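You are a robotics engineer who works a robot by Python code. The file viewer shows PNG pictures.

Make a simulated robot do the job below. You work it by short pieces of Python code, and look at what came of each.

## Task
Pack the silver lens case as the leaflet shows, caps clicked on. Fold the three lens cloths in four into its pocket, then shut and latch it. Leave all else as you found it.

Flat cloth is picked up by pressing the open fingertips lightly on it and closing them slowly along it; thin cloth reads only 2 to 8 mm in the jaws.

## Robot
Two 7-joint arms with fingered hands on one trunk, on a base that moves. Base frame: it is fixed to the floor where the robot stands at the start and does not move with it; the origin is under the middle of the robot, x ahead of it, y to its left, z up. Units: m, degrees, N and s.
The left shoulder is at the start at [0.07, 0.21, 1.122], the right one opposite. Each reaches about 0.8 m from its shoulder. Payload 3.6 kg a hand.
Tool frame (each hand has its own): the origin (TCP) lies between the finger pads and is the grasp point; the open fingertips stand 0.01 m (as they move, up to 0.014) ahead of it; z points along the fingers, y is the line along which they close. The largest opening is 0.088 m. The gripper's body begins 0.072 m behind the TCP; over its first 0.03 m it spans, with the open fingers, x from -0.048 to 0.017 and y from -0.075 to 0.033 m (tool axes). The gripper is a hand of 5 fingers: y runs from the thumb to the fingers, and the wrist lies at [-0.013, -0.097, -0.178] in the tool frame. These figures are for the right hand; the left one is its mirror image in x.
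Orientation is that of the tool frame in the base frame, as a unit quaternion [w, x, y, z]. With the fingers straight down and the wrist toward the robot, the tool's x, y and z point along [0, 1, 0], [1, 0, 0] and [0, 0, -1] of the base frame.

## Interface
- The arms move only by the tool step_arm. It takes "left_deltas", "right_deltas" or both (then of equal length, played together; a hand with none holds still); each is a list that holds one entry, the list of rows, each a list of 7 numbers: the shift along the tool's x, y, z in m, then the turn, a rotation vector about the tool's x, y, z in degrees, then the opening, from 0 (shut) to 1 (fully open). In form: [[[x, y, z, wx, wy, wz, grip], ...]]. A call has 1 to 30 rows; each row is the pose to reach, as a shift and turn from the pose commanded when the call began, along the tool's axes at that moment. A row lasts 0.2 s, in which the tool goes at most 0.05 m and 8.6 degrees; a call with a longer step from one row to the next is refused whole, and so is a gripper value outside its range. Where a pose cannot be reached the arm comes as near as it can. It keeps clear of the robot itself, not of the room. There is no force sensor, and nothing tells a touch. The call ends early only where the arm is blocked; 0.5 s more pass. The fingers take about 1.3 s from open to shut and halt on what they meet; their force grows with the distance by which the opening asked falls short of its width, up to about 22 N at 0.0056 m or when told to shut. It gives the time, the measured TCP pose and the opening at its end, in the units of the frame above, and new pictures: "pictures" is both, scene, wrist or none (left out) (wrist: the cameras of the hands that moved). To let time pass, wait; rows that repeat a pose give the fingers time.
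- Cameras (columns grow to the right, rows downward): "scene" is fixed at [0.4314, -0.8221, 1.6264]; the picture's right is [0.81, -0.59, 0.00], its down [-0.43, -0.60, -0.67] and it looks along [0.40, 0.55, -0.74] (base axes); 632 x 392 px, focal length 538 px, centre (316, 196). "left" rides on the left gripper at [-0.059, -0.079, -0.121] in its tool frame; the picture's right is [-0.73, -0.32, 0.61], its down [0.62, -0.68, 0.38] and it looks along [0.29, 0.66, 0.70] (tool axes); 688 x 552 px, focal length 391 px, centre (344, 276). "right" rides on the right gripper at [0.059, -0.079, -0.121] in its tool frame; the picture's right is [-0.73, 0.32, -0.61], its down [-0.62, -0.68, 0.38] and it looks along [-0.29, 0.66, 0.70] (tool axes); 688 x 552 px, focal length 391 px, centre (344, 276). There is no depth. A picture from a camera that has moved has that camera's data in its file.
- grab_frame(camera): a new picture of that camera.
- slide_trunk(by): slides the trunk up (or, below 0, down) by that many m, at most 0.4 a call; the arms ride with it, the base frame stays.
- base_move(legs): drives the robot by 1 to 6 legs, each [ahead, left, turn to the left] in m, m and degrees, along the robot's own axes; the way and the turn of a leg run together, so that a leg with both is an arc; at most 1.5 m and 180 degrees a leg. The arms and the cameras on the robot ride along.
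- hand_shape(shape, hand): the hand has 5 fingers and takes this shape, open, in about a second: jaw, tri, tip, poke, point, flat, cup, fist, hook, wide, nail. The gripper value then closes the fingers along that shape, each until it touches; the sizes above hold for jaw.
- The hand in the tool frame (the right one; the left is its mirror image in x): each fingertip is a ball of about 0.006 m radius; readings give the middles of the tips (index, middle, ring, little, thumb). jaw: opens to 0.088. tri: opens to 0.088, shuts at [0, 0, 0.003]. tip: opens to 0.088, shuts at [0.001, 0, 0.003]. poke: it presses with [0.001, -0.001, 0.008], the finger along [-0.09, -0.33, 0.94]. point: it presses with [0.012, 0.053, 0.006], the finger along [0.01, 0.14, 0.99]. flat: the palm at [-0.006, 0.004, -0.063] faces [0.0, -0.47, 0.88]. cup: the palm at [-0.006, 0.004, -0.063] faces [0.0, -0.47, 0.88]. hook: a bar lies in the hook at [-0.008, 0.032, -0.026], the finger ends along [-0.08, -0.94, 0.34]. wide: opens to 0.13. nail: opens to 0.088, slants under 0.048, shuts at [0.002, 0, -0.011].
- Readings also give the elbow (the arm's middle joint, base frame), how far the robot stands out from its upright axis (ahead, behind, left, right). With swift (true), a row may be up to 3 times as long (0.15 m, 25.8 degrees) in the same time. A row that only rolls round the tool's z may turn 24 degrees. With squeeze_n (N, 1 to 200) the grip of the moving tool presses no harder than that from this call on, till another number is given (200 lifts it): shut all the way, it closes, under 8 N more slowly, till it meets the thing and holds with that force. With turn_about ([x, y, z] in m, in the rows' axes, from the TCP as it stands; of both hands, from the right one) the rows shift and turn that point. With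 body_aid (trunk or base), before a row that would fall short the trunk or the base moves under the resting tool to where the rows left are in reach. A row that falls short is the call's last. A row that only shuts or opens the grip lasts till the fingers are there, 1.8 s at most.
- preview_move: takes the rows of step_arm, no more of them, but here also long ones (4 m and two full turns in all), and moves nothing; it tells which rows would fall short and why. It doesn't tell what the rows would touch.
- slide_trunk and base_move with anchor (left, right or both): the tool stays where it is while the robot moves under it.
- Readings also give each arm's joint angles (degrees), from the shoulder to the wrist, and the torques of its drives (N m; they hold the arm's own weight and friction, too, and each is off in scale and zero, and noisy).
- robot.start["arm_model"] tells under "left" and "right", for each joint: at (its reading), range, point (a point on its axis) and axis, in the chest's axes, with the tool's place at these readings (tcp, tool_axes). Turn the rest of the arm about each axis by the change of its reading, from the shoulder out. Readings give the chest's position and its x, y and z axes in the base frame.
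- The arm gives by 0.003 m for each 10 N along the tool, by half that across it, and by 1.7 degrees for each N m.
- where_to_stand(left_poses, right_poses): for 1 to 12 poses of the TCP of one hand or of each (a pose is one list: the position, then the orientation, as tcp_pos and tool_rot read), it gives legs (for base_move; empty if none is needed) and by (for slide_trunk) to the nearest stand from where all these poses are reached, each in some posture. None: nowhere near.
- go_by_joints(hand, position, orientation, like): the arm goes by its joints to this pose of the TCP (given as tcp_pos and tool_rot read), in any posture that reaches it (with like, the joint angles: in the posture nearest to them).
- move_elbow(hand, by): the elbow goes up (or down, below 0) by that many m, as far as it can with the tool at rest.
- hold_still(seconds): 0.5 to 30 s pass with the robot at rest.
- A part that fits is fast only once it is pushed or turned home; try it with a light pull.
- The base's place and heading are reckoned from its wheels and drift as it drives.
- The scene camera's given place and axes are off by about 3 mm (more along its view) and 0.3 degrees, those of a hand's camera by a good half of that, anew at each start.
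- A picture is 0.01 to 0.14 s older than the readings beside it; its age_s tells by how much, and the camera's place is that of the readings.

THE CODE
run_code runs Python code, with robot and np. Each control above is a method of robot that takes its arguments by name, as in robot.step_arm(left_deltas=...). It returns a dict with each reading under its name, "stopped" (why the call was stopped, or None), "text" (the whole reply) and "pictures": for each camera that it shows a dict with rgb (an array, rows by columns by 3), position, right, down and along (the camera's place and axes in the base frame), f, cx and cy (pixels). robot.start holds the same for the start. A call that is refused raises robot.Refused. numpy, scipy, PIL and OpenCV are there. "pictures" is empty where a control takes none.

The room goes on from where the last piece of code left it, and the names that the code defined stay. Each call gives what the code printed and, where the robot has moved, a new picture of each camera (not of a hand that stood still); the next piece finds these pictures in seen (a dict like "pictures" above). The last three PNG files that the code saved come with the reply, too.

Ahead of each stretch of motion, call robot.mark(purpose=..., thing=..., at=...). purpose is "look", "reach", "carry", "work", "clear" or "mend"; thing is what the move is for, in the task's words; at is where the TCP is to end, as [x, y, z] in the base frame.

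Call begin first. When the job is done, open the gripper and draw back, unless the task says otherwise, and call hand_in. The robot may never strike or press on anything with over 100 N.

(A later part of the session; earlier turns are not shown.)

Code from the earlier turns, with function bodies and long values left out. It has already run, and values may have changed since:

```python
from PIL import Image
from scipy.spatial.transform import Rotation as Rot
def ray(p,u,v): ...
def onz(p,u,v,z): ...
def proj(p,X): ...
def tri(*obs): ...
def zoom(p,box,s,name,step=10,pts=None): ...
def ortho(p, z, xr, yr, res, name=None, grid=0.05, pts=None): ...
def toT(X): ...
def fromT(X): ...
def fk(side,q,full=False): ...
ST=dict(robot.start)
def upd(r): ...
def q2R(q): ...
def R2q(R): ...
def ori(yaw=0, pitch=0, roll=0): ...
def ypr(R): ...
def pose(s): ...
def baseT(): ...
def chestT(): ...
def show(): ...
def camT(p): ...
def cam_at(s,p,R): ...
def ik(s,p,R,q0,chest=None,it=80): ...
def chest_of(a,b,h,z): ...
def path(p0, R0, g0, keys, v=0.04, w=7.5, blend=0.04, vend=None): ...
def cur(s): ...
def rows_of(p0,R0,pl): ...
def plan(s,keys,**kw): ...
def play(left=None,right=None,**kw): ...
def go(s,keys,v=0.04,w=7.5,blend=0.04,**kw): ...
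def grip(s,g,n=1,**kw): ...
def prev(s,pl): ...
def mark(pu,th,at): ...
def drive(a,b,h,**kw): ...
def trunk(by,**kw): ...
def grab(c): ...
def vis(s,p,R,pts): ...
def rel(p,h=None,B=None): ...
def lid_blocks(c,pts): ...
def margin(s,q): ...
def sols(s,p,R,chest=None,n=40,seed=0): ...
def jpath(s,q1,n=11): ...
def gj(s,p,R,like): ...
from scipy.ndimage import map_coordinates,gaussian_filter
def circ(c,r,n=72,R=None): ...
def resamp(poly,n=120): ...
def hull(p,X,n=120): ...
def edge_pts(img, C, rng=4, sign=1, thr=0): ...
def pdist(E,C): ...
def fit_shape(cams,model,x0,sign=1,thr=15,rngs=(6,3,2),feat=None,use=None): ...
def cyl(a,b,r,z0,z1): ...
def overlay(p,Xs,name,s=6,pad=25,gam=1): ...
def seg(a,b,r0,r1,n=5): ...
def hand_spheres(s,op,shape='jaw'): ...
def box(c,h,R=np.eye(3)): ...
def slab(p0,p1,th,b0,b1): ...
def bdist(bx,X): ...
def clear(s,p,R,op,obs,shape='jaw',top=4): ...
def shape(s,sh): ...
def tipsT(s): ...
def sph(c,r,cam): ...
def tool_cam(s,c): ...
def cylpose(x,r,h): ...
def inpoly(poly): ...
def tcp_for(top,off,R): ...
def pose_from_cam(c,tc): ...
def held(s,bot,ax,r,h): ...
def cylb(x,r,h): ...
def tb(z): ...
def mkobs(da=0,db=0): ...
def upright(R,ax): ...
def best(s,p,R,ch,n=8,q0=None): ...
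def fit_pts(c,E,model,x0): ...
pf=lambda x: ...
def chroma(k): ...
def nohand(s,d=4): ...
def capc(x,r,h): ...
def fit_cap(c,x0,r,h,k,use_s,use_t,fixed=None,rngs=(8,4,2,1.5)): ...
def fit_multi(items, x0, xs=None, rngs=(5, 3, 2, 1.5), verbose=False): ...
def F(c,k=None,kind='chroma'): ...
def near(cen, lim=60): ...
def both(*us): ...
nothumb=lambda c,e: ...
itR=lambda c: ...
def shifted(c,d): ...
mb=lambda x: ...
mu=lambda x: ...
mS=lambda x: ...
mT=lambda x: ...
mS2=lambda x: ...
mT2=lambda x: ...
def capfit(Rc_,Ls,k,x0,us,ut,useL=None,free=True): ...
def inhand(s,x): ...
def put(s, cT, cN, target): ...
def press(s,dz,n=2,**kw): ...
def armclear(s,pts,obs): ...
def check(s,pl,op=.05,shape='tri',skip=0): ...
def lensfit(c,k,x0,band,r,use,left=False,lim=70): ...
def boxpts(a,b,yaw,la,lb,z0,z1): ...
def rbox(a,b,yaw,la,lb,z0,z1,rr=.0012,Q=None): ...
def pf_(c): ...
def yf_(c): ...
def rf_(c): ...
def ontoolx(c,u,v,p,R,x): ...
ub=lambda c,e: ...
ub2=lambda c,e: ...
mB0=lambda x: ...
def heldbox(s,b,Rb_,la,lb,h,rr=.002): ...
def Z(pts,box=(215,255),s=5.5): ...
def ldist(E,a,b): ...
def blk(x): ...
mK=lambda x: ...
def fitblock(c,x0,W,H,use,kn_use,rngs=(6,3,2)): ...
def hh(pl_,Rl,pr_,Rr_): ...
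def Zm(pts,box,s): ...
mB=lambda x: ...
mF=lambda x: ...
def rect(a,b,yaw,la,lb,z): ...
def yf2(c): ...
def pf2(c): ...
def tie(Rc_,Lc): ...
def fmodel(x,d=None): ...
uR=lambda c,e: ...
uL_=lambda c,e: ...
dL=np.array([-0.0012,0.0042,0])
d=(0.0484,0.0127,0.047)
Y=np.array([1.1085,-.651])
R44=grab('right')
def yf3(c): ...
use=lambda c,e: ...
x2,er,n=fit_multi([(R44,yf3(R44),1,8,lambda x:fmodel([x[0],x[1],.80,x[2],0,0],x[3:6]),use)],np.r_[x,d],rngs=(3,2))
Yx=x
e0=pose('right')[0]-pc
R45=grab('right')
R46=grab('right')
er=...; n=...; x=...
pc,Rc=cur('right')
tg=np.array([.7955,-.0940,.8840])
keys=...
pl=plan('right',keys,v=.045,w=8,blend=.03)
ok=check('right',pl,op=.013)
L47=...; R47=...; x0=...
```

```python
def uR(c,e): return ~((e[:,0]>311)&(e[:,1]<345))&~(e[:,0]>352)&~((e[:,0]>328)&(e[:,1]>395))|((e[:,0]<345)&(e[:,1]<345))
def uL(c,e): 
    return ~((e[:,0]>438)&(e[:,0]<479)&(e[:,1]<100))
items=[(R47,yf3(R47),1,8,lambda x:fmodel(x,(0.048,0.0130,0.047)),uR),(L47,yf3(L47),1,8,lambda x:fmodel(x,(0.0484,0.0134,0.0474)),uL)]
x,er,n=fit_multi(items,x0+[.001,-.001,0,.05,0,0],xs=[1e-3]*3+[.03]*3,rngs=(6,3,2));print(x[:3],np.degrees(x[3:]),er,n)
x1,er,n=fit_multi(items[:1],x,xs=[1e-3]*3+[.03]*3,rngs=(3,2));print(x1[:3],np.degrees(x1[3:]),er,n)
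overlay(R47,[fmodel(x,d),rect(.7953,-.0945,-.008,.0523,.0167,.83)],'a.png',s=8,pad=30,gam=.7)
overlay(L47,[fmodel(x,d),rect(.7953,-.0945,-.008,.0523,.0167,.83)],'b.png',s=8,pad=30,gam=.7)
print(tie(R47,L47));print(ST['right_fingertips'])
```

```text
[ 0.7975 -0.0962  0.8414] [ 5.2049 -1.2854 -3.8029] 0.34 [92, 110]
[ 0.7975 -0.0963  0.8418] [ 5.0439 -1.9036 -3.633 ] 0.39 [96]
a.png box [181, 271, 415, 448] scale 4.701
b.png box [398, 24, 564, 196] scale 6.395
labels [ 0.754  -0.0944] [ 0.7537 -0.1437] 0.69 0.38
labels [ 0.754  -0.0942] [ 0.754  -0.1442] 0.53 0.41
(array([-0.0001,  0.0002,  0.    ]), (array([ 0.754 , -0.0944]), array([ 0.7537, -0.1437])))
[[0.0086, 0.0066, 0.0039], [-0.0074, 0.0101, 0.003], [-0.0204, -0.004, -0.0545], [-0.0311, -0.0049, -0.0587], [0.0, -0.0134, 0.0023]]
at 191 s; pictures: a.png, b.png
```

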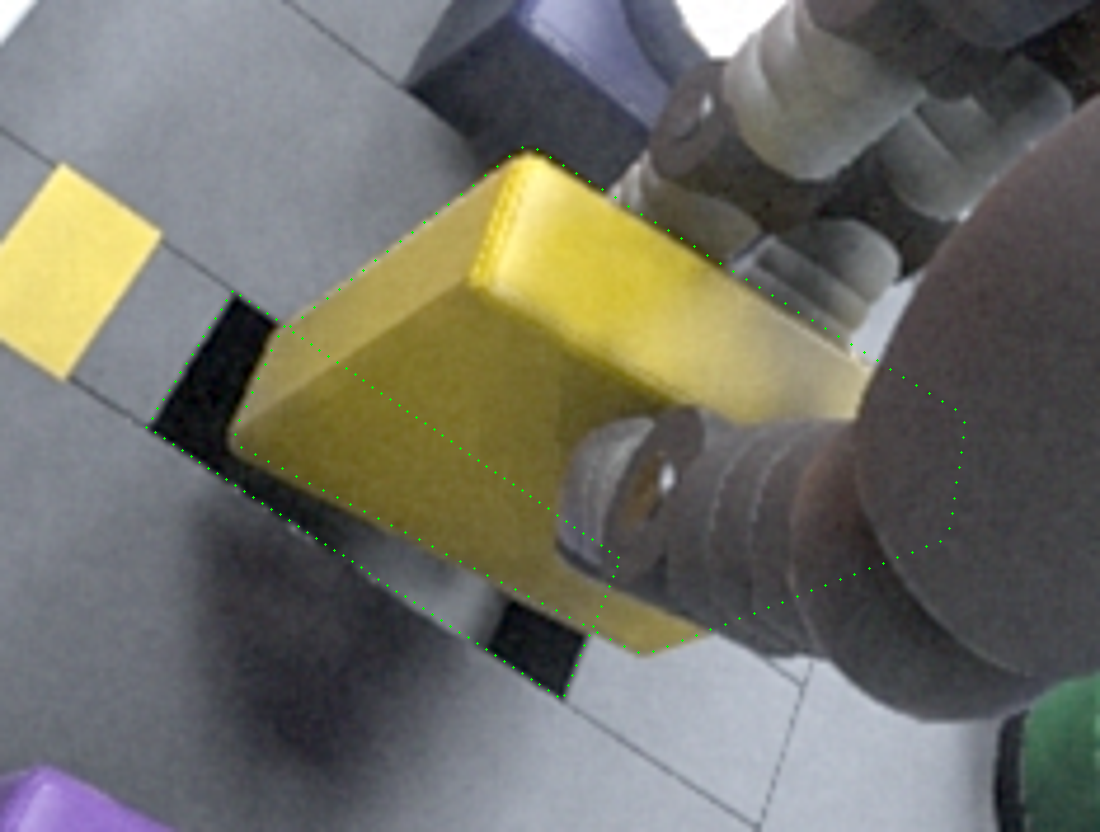

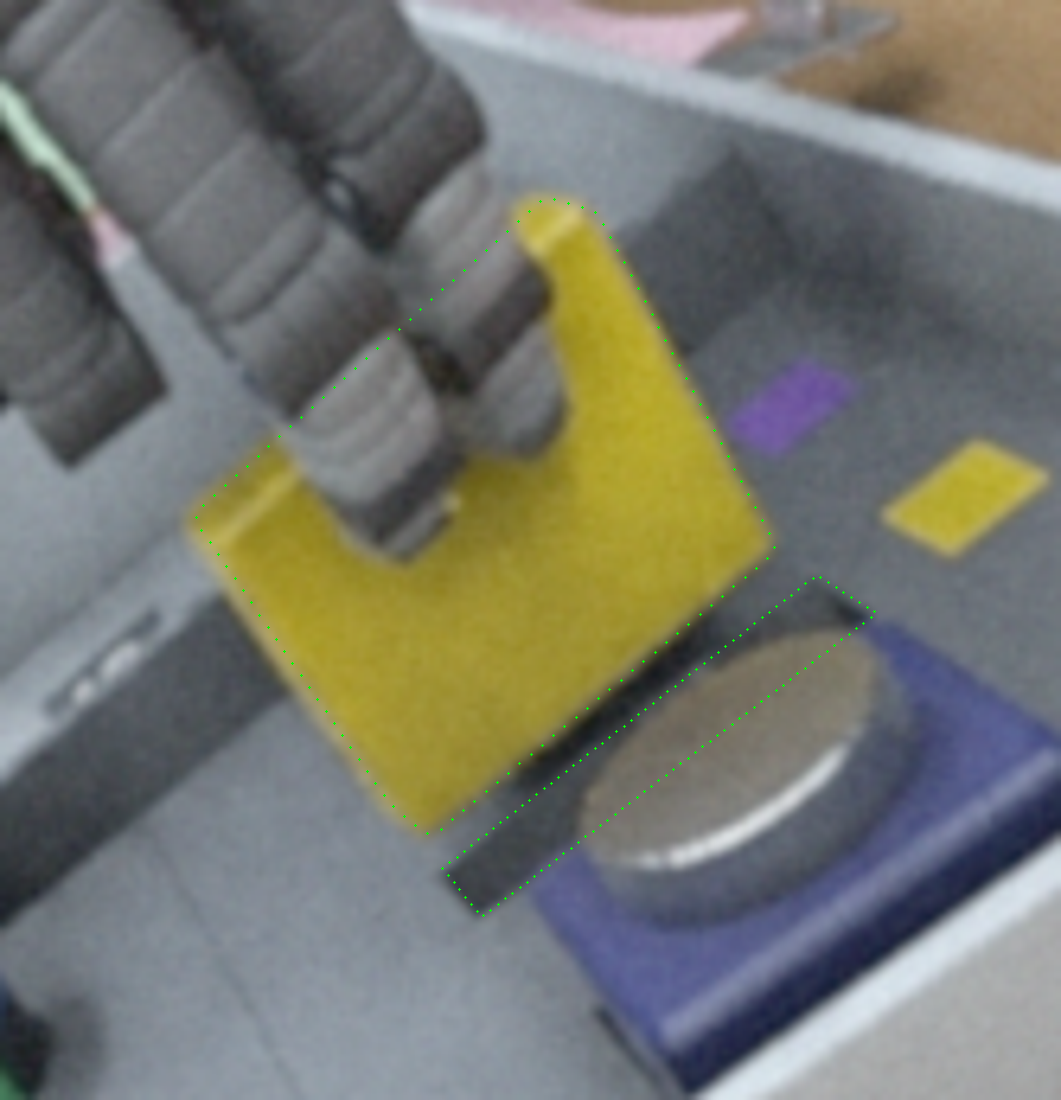

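```python
def fix(x,tgt,yaw=-.008):
    Ro=Rot.from_euler('ZYX',x[3:6]).as_matrix();Q=Rot.from_euler('z',yaw).as_matrix()@Ro.T
    p,R=pose('right');pc,Rc=cur('right')
    pn=np.array(tgt)+Q@(p-x[:3]);return pn-(p-pc),Q@Rc
pn,Rn=fix(x,[.7952,-.0944,.8335]);print(pn,ypr(Rn))
go('right',[(pn,Rn,0)],v=.006,w=3);show()
R48=grab('right');L48=shifted(grab('left'),dL)
def yfit(Rc_,Lc_,x0,uL_=None):
    items=[(Rc_,yf3(Rc_),1,8,lambda x:fmodel(x,(0.048,0.0130,0.047)),uR),(Lc_,yf3(Lc_),1,8,lambda x:fmodel(x,(0.0484,0.0134,0.0474)),uL_)]
    x,er,n=fit_multi(items,x0,xs=[1e-3]*3+[.03]*3,rngs=(4,3,2));print(x[:3],np.degrees(x[3:]),er,n)
    overlay(Rc_,[fmodel(x,d),rect(.7953,-.0945,-.008,.0523,.0167,.83)],'a.png',s=8,pad=30,gam=.7)
    overlay(Lc_,[fmodel(x,d),rect(.7953,-.0945,-.008,.0523,.0167,.83)],'b.png',s=8,pad=30,gam=.7);return x
x=yfit(R48,L48,np.array([.7952,-.0944,.8335,-.008,0,0]),lambda c,e:~((e[:,0]>442)&(e[:,0]<485)&(e[:,1]<108)))
```

```text
[ 0.7943 -0.0949  0.8761] [82.825   3.6268  1.7211]
left [0.9009 0.0974 0.8988] ypr [-83.9  18.   -0.2] open 0.0438 tri q [114.4, 89.6, -129.9, 105.5, 143.8, -63.2, -89.9] elb [0.619 0.296 1.116]
right [ 0.7951 -0.0957  0.8758] ypr [82.9  3.8  1.7] open 0.0067 tri q [69.8, 16.0, -89.8, 127.5, 52.5, -60.7, 31.6] elb [ 0.871 -0.489  1.019]
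base [ 0.5212 -0.2196 -0.05  ] chest z 1.1231 t 192.5 stopped None
[ 0.7956 -0.0946  0.834 ] [-4.8183 -0.9391 -1.2767] 0.43 [91, 84]
a.png box [188, 267, 416, 448] scale 4.825
b.png box [405, 32, 564, 196] scale 6.707
at 193 s; pictures: scene, right, a.png, b.png
```

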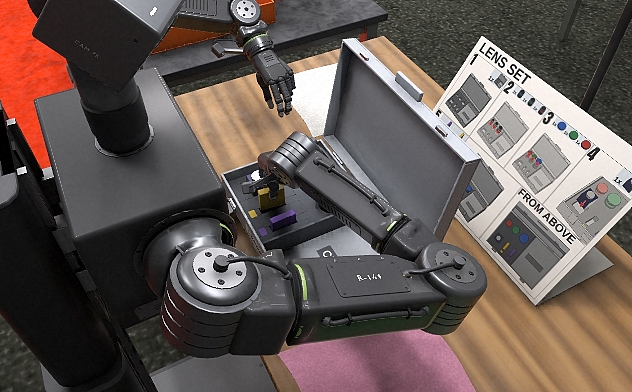

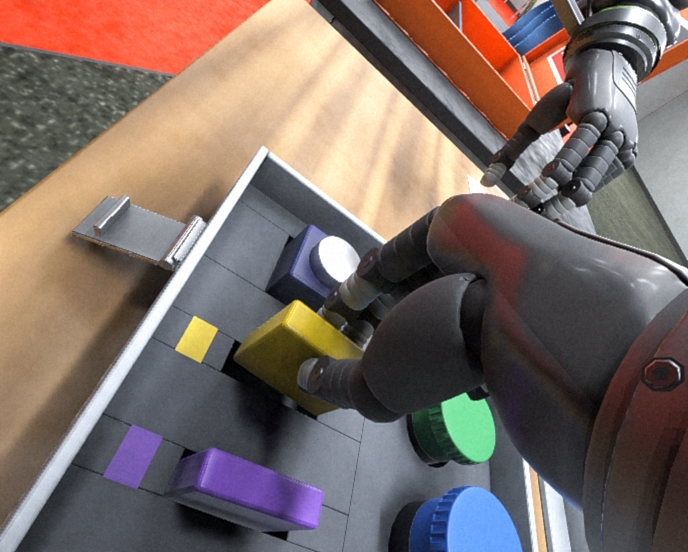

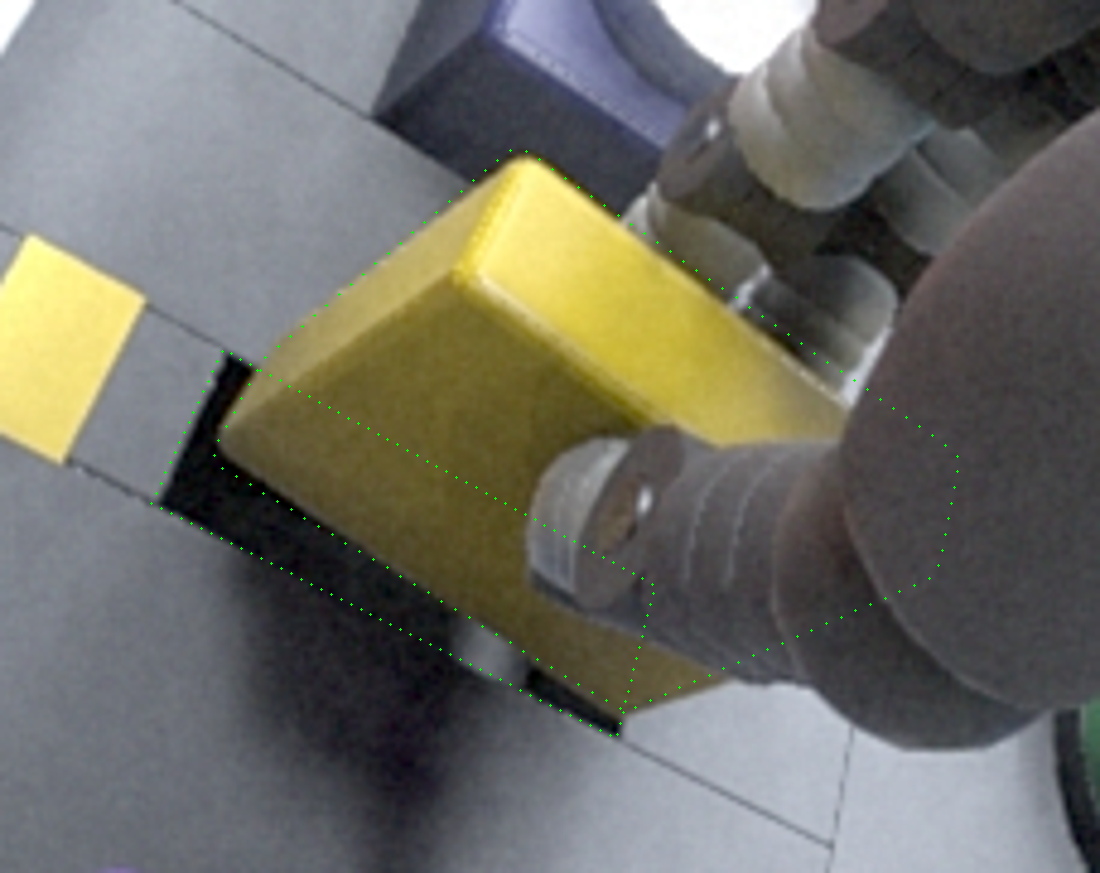

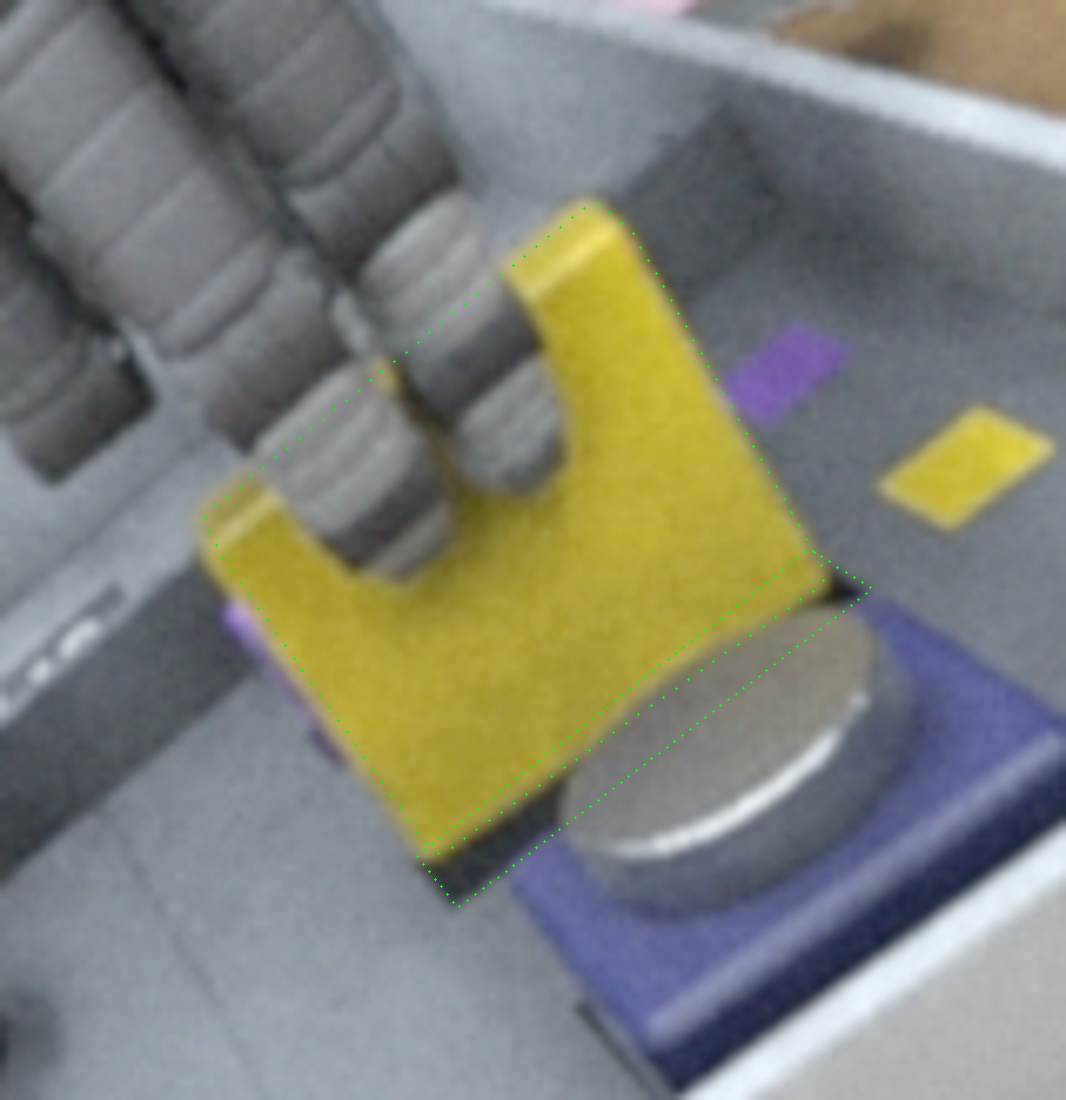

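```python
print(ST['right_fingertips'],ST['right_opening'])
R49=grab('right');L49=shifted(grab('left'),dL)
uL2=lambda c,e:~((e[:,0]>442)&(e[:,0]<482)&(e[:,1]<108))&~((e[:,0]>486)&(e[:,1]>119))
x=yfit(R49,L49,x,uL2)
Image.fromarray(ortho(R49,.834,(.755,.835),(-.125,-.065),.0001)).save('c.png')
```

```text
[[0.0058, 0.0084, 0.0043], [-0.0086, 0.0086, 0.003], [-0.0204, -0.004, -0.0545], [-0.0311, -0.0049, -0.0587], [0.0008, -0.013, 0.0033]] 0.0067
[ 0.7956 -0.0945  0.8338] [-4.9368 -0.9992 -1.1055] 0.53 [90, 81]
a.png box [188, 267, 415, 448] scale 4.846
b.png box [405, 32, 564, 196] scale 6.707
at 193 s; pictures: a.png, b.png, c.png
```

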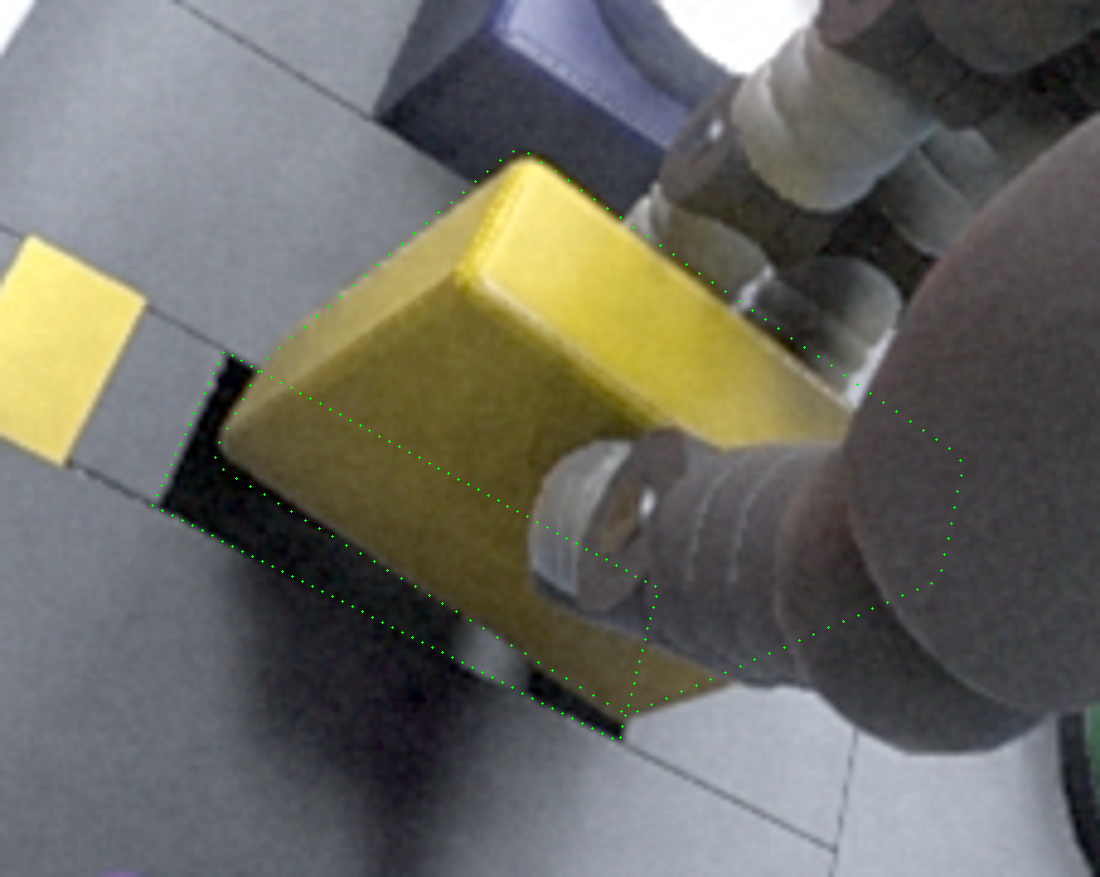

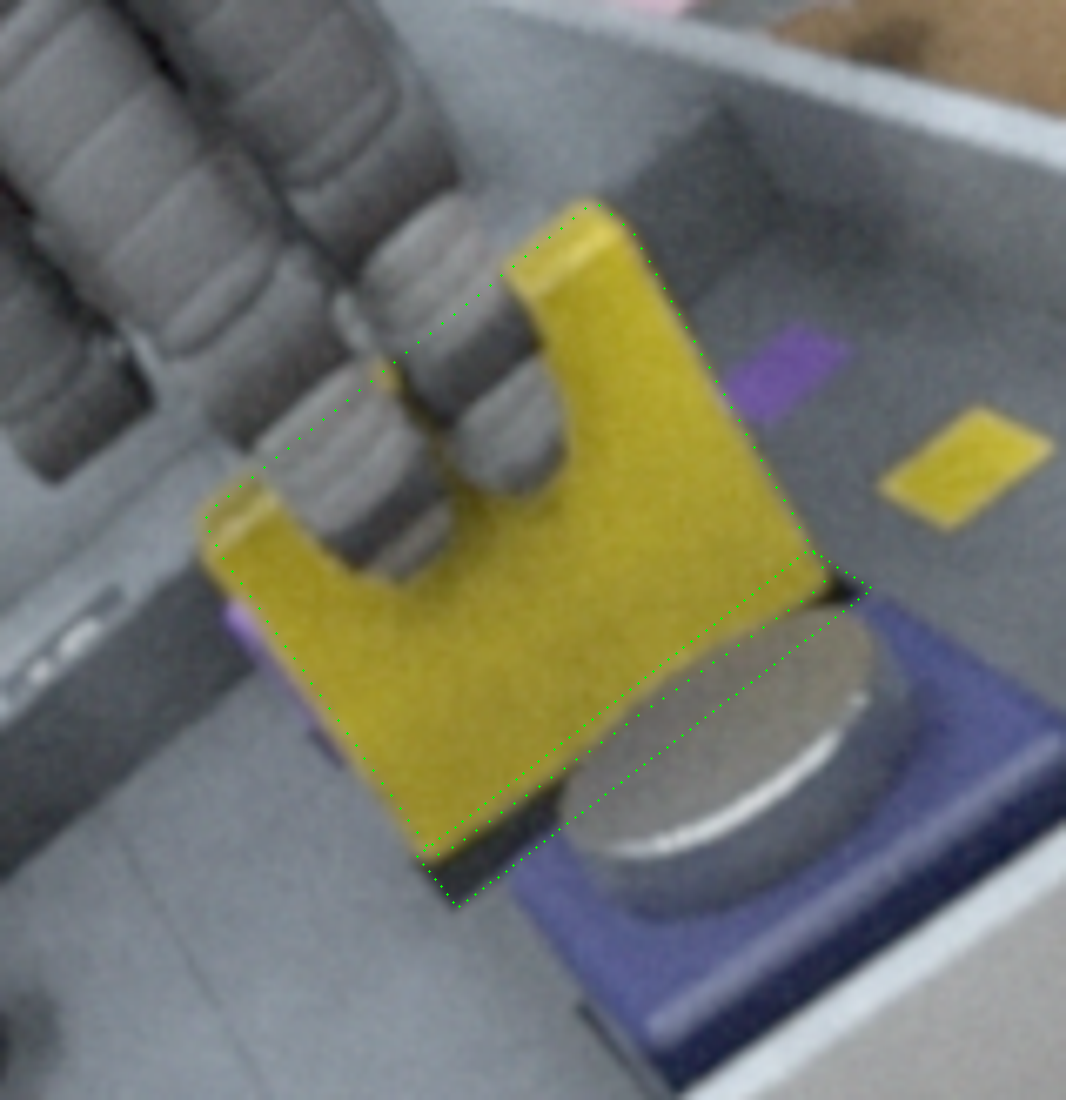

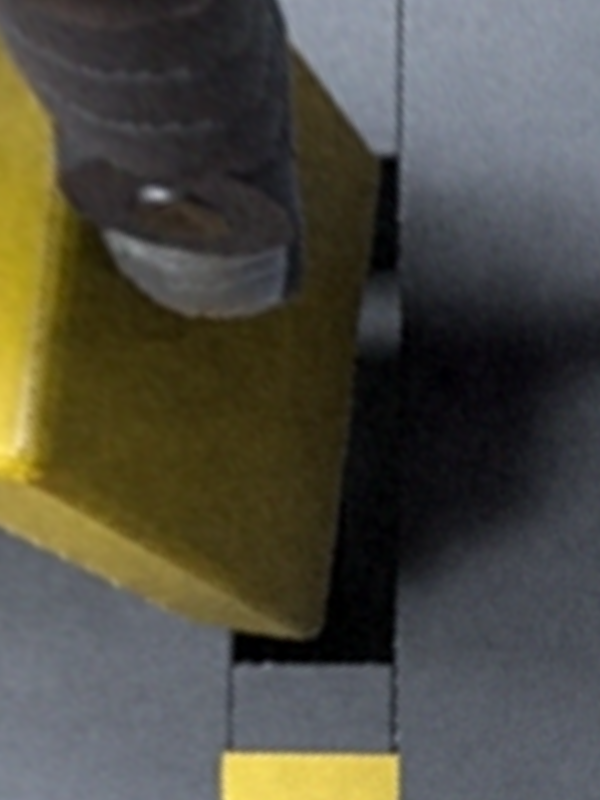

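```python
xx=x.copy();xx[3]=np.radians(-6.2)
pn,Rn=fix(xx,[.7951,-.0946,.8322]);print(pn,ypr(Rn))
go('right',[(pn,Rn,0)],v=.006,w=4);show();print(ST['right_fingertips'],ST['right_opening'])
R49=grab('right');L49=shifted(grab('left'),dL)
x=yfit(R49,L49,np.array([.7951,-.0946,.8322,-.008,0,0]),uL2)
Image.fromarray(ortho(R49,.832,(.755,.835),(-.125,-.065),.0001)).save('c.png')
```

```text
[ 0.7946 -0.0958  0.8744] [88.502   4.7145  2.7422]
left [0.9009 0.0974 0.8989] ypr [-83.9  18.   -0.2] open 0.0438 tri q [114.4, 89.6, -129.9, 105.5, 143.8, -63.2, -89.9] elb [0.619 0.296 1.116]
right [ 0.795  -0.0971  0.8745] ypr [88.6  4.9  2.5] open 0.0075 tri q [70.5, 17.4, -90.1, 125.9, 58.5, -55.7, 22.8] elb [ 0.871 -0.496  1.022]
base [ 0.5212 -0.2196 -0.05  ] chest z 1.1231 t 193.5 stopped None
[[0.0058, 0.0084, 0.0043], [-0.0086, 0.0086, 0.003], [-0.0204, -0.004, -0.0545], [-0.0311, -0.0049, -0.0587], [-0.0001, -0.013, 0.0025]] 0.0075
[ 0.7956 -0.0943  0.8326] [ 1.057  -0.2128  1.789 ] 0.4 [94, 80]
a.png box [193, 270, 417, 453] scale 4.911
b.png box [405, 33, 564, 196] scale 6.748
at 194 s; pictures: scene, right, a.png, b.png, c.png
```

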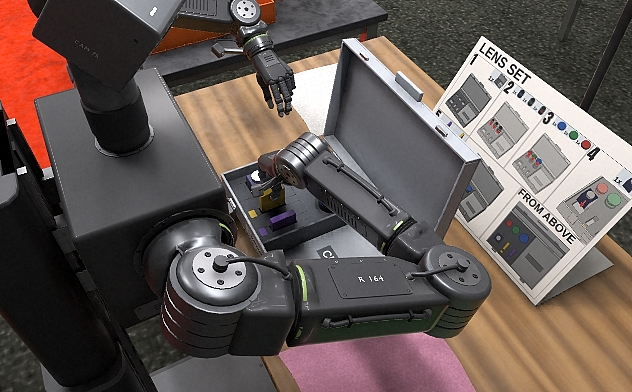

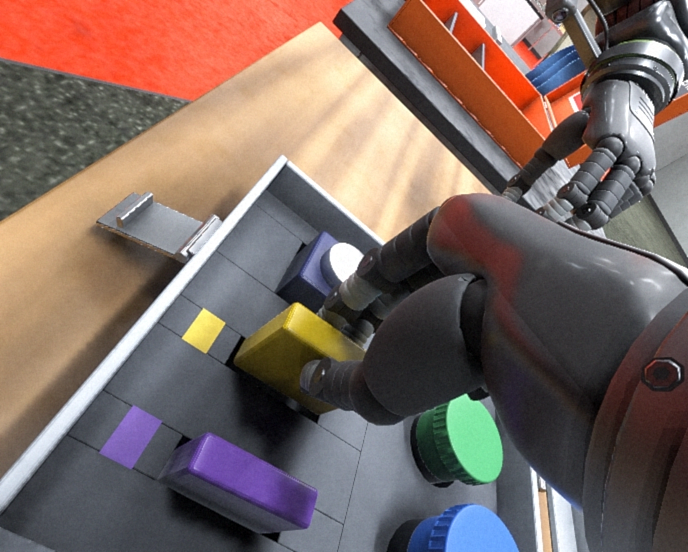

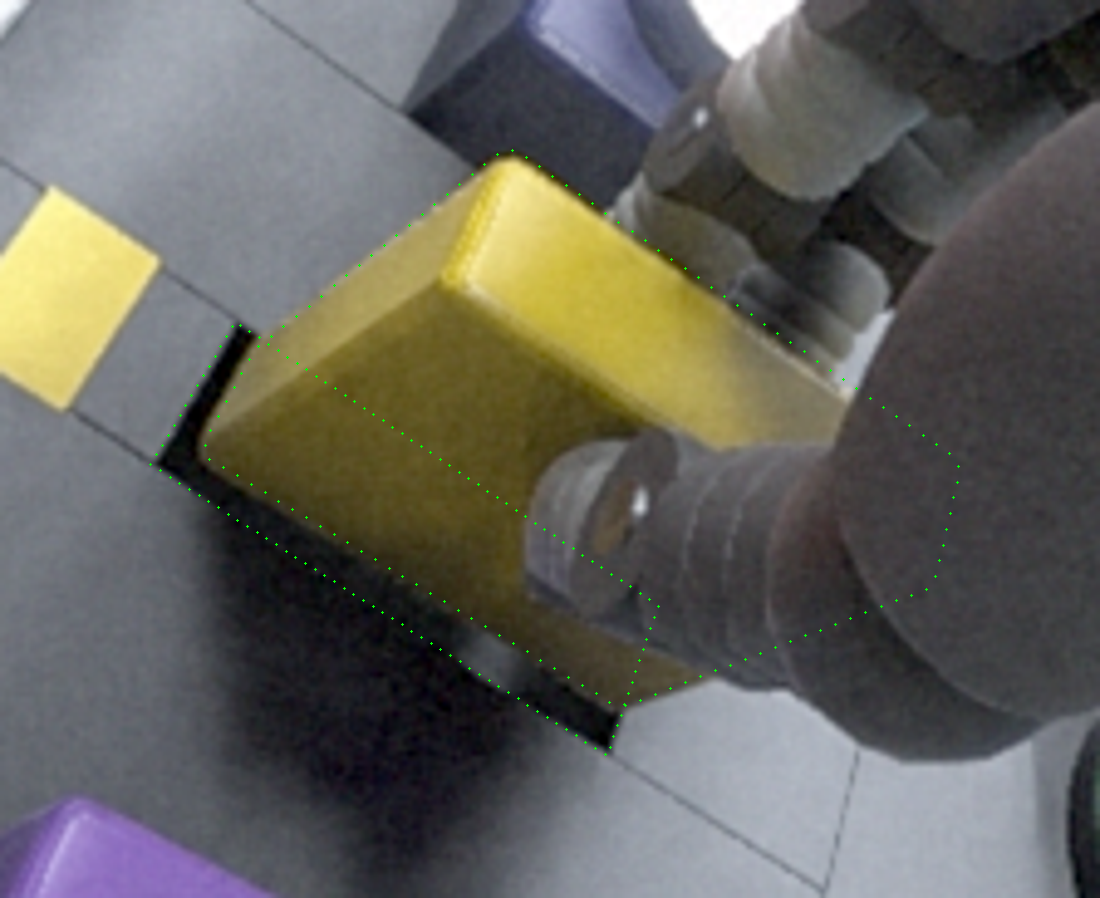

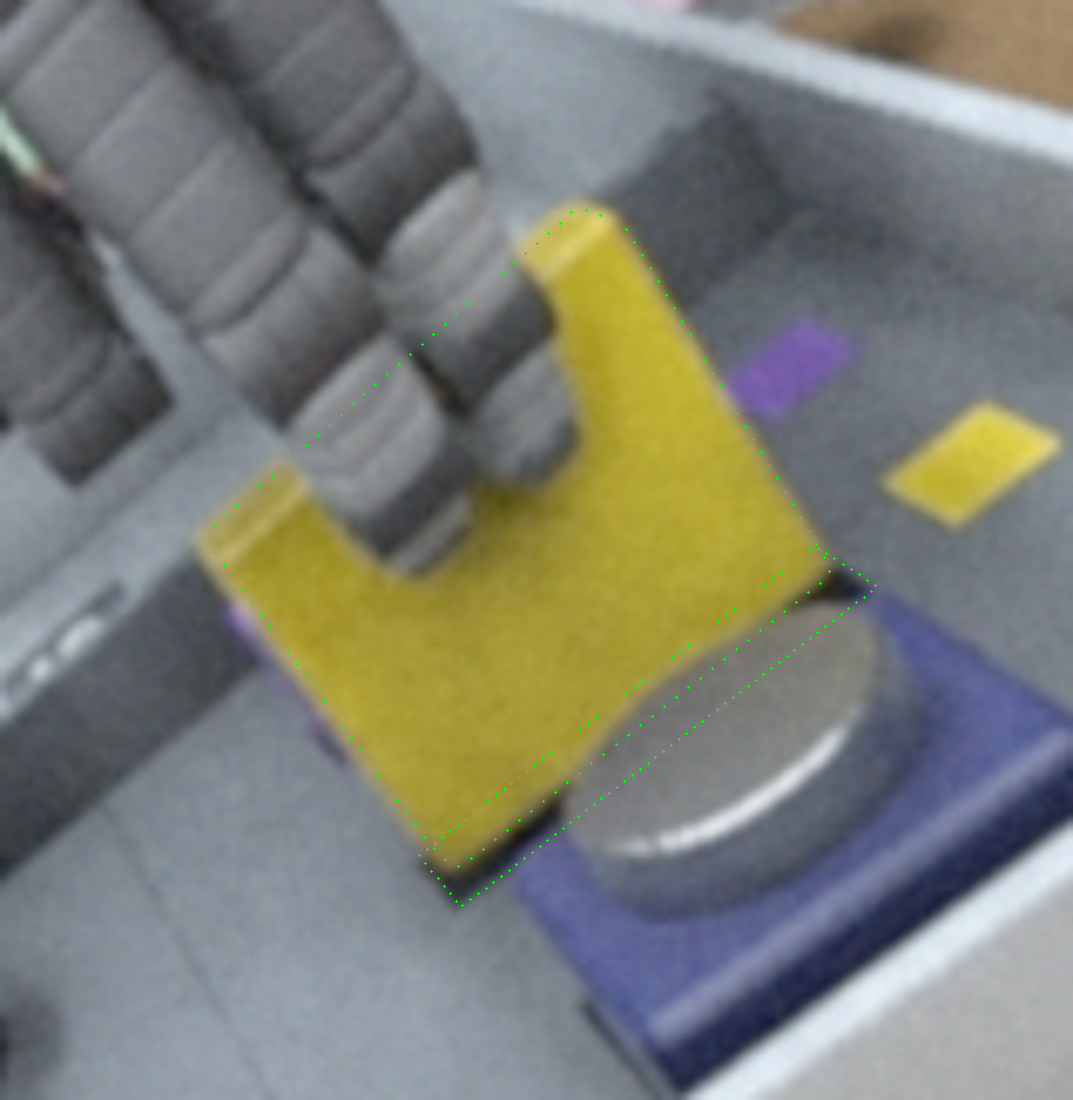

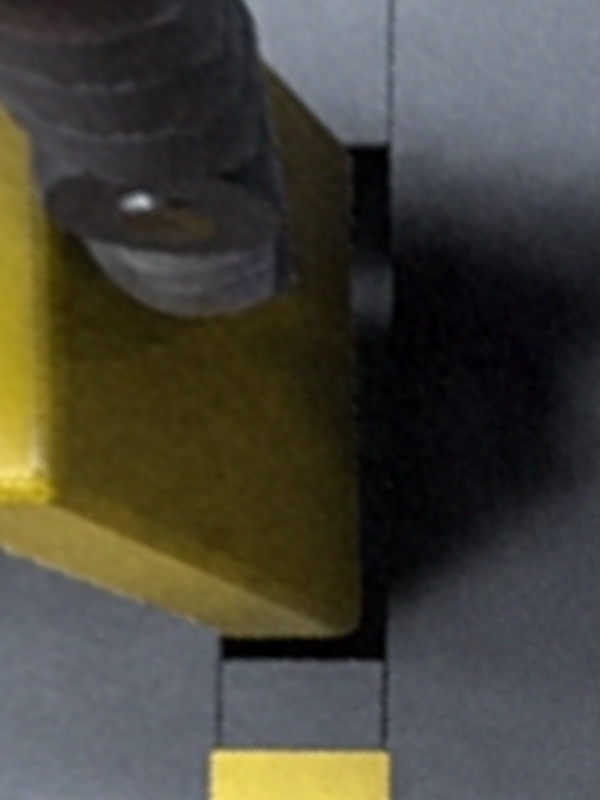

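```python
pc,Rc=cur('right');e0=pose('right')[0]-pc
R2=Rot.from_euler('z',-.7,degrees=True).as_matrix()@Rc
play(right=[(pc+[-.0004,-.0002,-.002],R2,0),(pc+[-.0005,-.0002,-.0065],R2,0)])
p,R=pose('right');gv=p-cur('right')[0]-e0;print(p,'give',gv)
R50=grab('right');L50=shifted(grab('left'),dL)
x0=np.array([.7953,-.0945,.8262,-.008,0,0])
overlay(R50,[fmodel(x0,d)],'a.png',s=8,pad=30,gam=.6)
overlay(L50,[fmodel(x0,d)],'b.png',s=8,pad=30,gam=.7)
```

```text
[ 0.7943 -0.0974  0.8678] give [-0.0002 -0.0001 -0.0002]
a.png box [205, 267, 419, 442] scale 5.14
b.png box [410, 40, 561, 196] scale 7.051
at 194 s; pictures: scene, right, a.png, b.png
```

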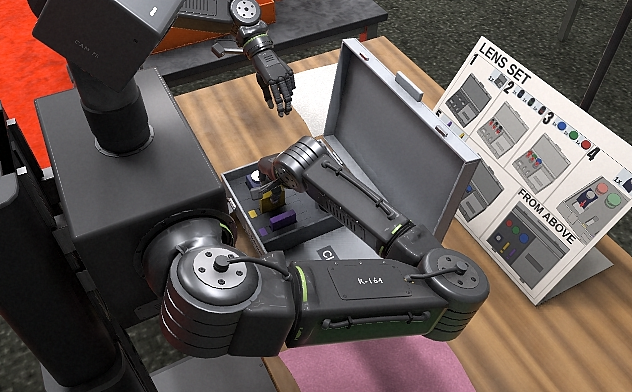

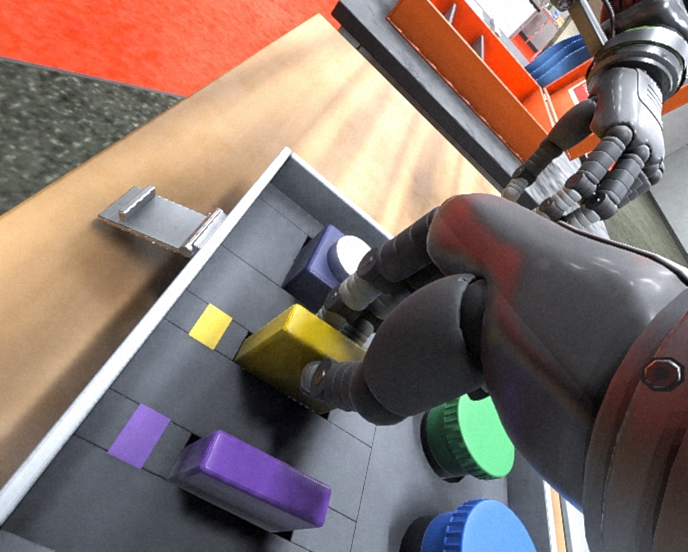

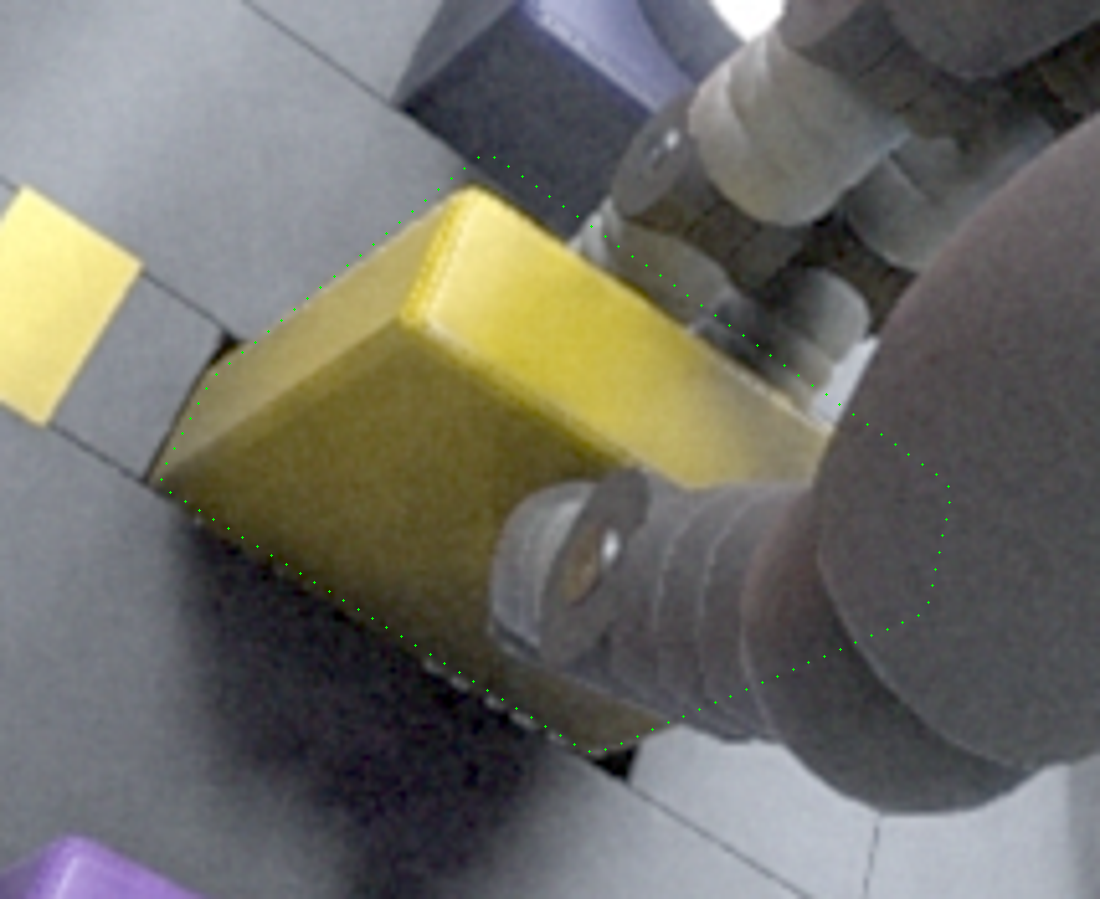

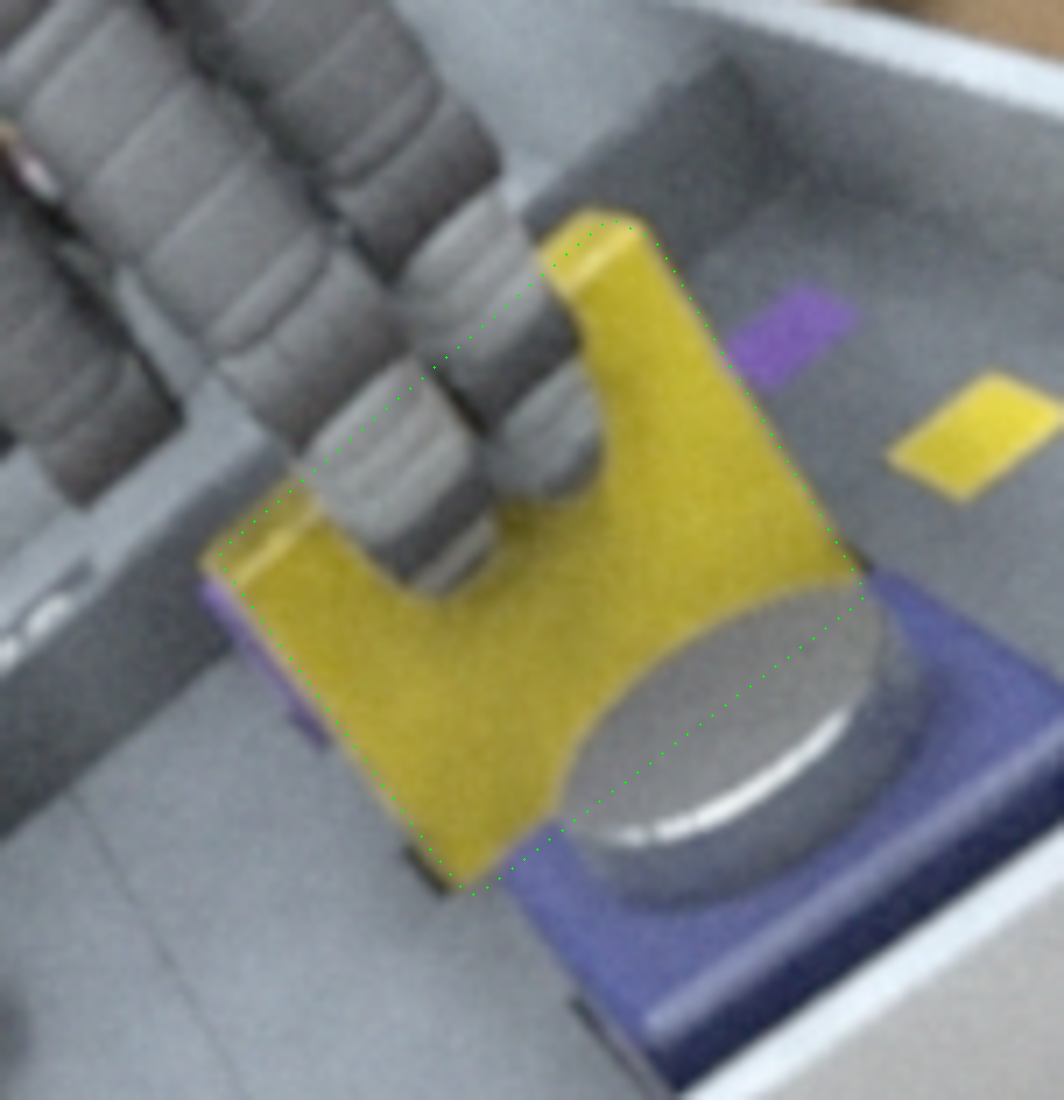

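```python
pc,Rc=cur('right')
R2=Rot.from_euler('x',-1.5,degrees=True).as_matrix()@Rc
play(right=[(pc+[.0001,.0005,-.006],R2,0),(pc+[.0002,.001,-.014],R2,0),(pc+[.0002,.0013,-.020],R2,0)])
p,R=pose('right');gv=p-cur('right')[0]-e0;print(p,'give',gv)
R51=grab('right');L51=shifted(grab('left'),dL)
x0=np.array([.7953,-.0945,.8062,-.008,0,0])
overlay(R51,[fmodel(x0,d)],'a.png',s=8,pad=30,gam=.6)
overlay(L51,[fmodel(x0,d)],'b.png',s=8,pad=30,gam=.7)
```

```text
[ 0.7946 -0.0954  0.8475] give [-0.0001  0.0007 -0.0005]
a.png box [204, 270, 418, 445] scale 5.14
b.png box [425, 63, 573, 213] scale 7.333
at 195 s; pictures: scene, right, a.png, b.png
```

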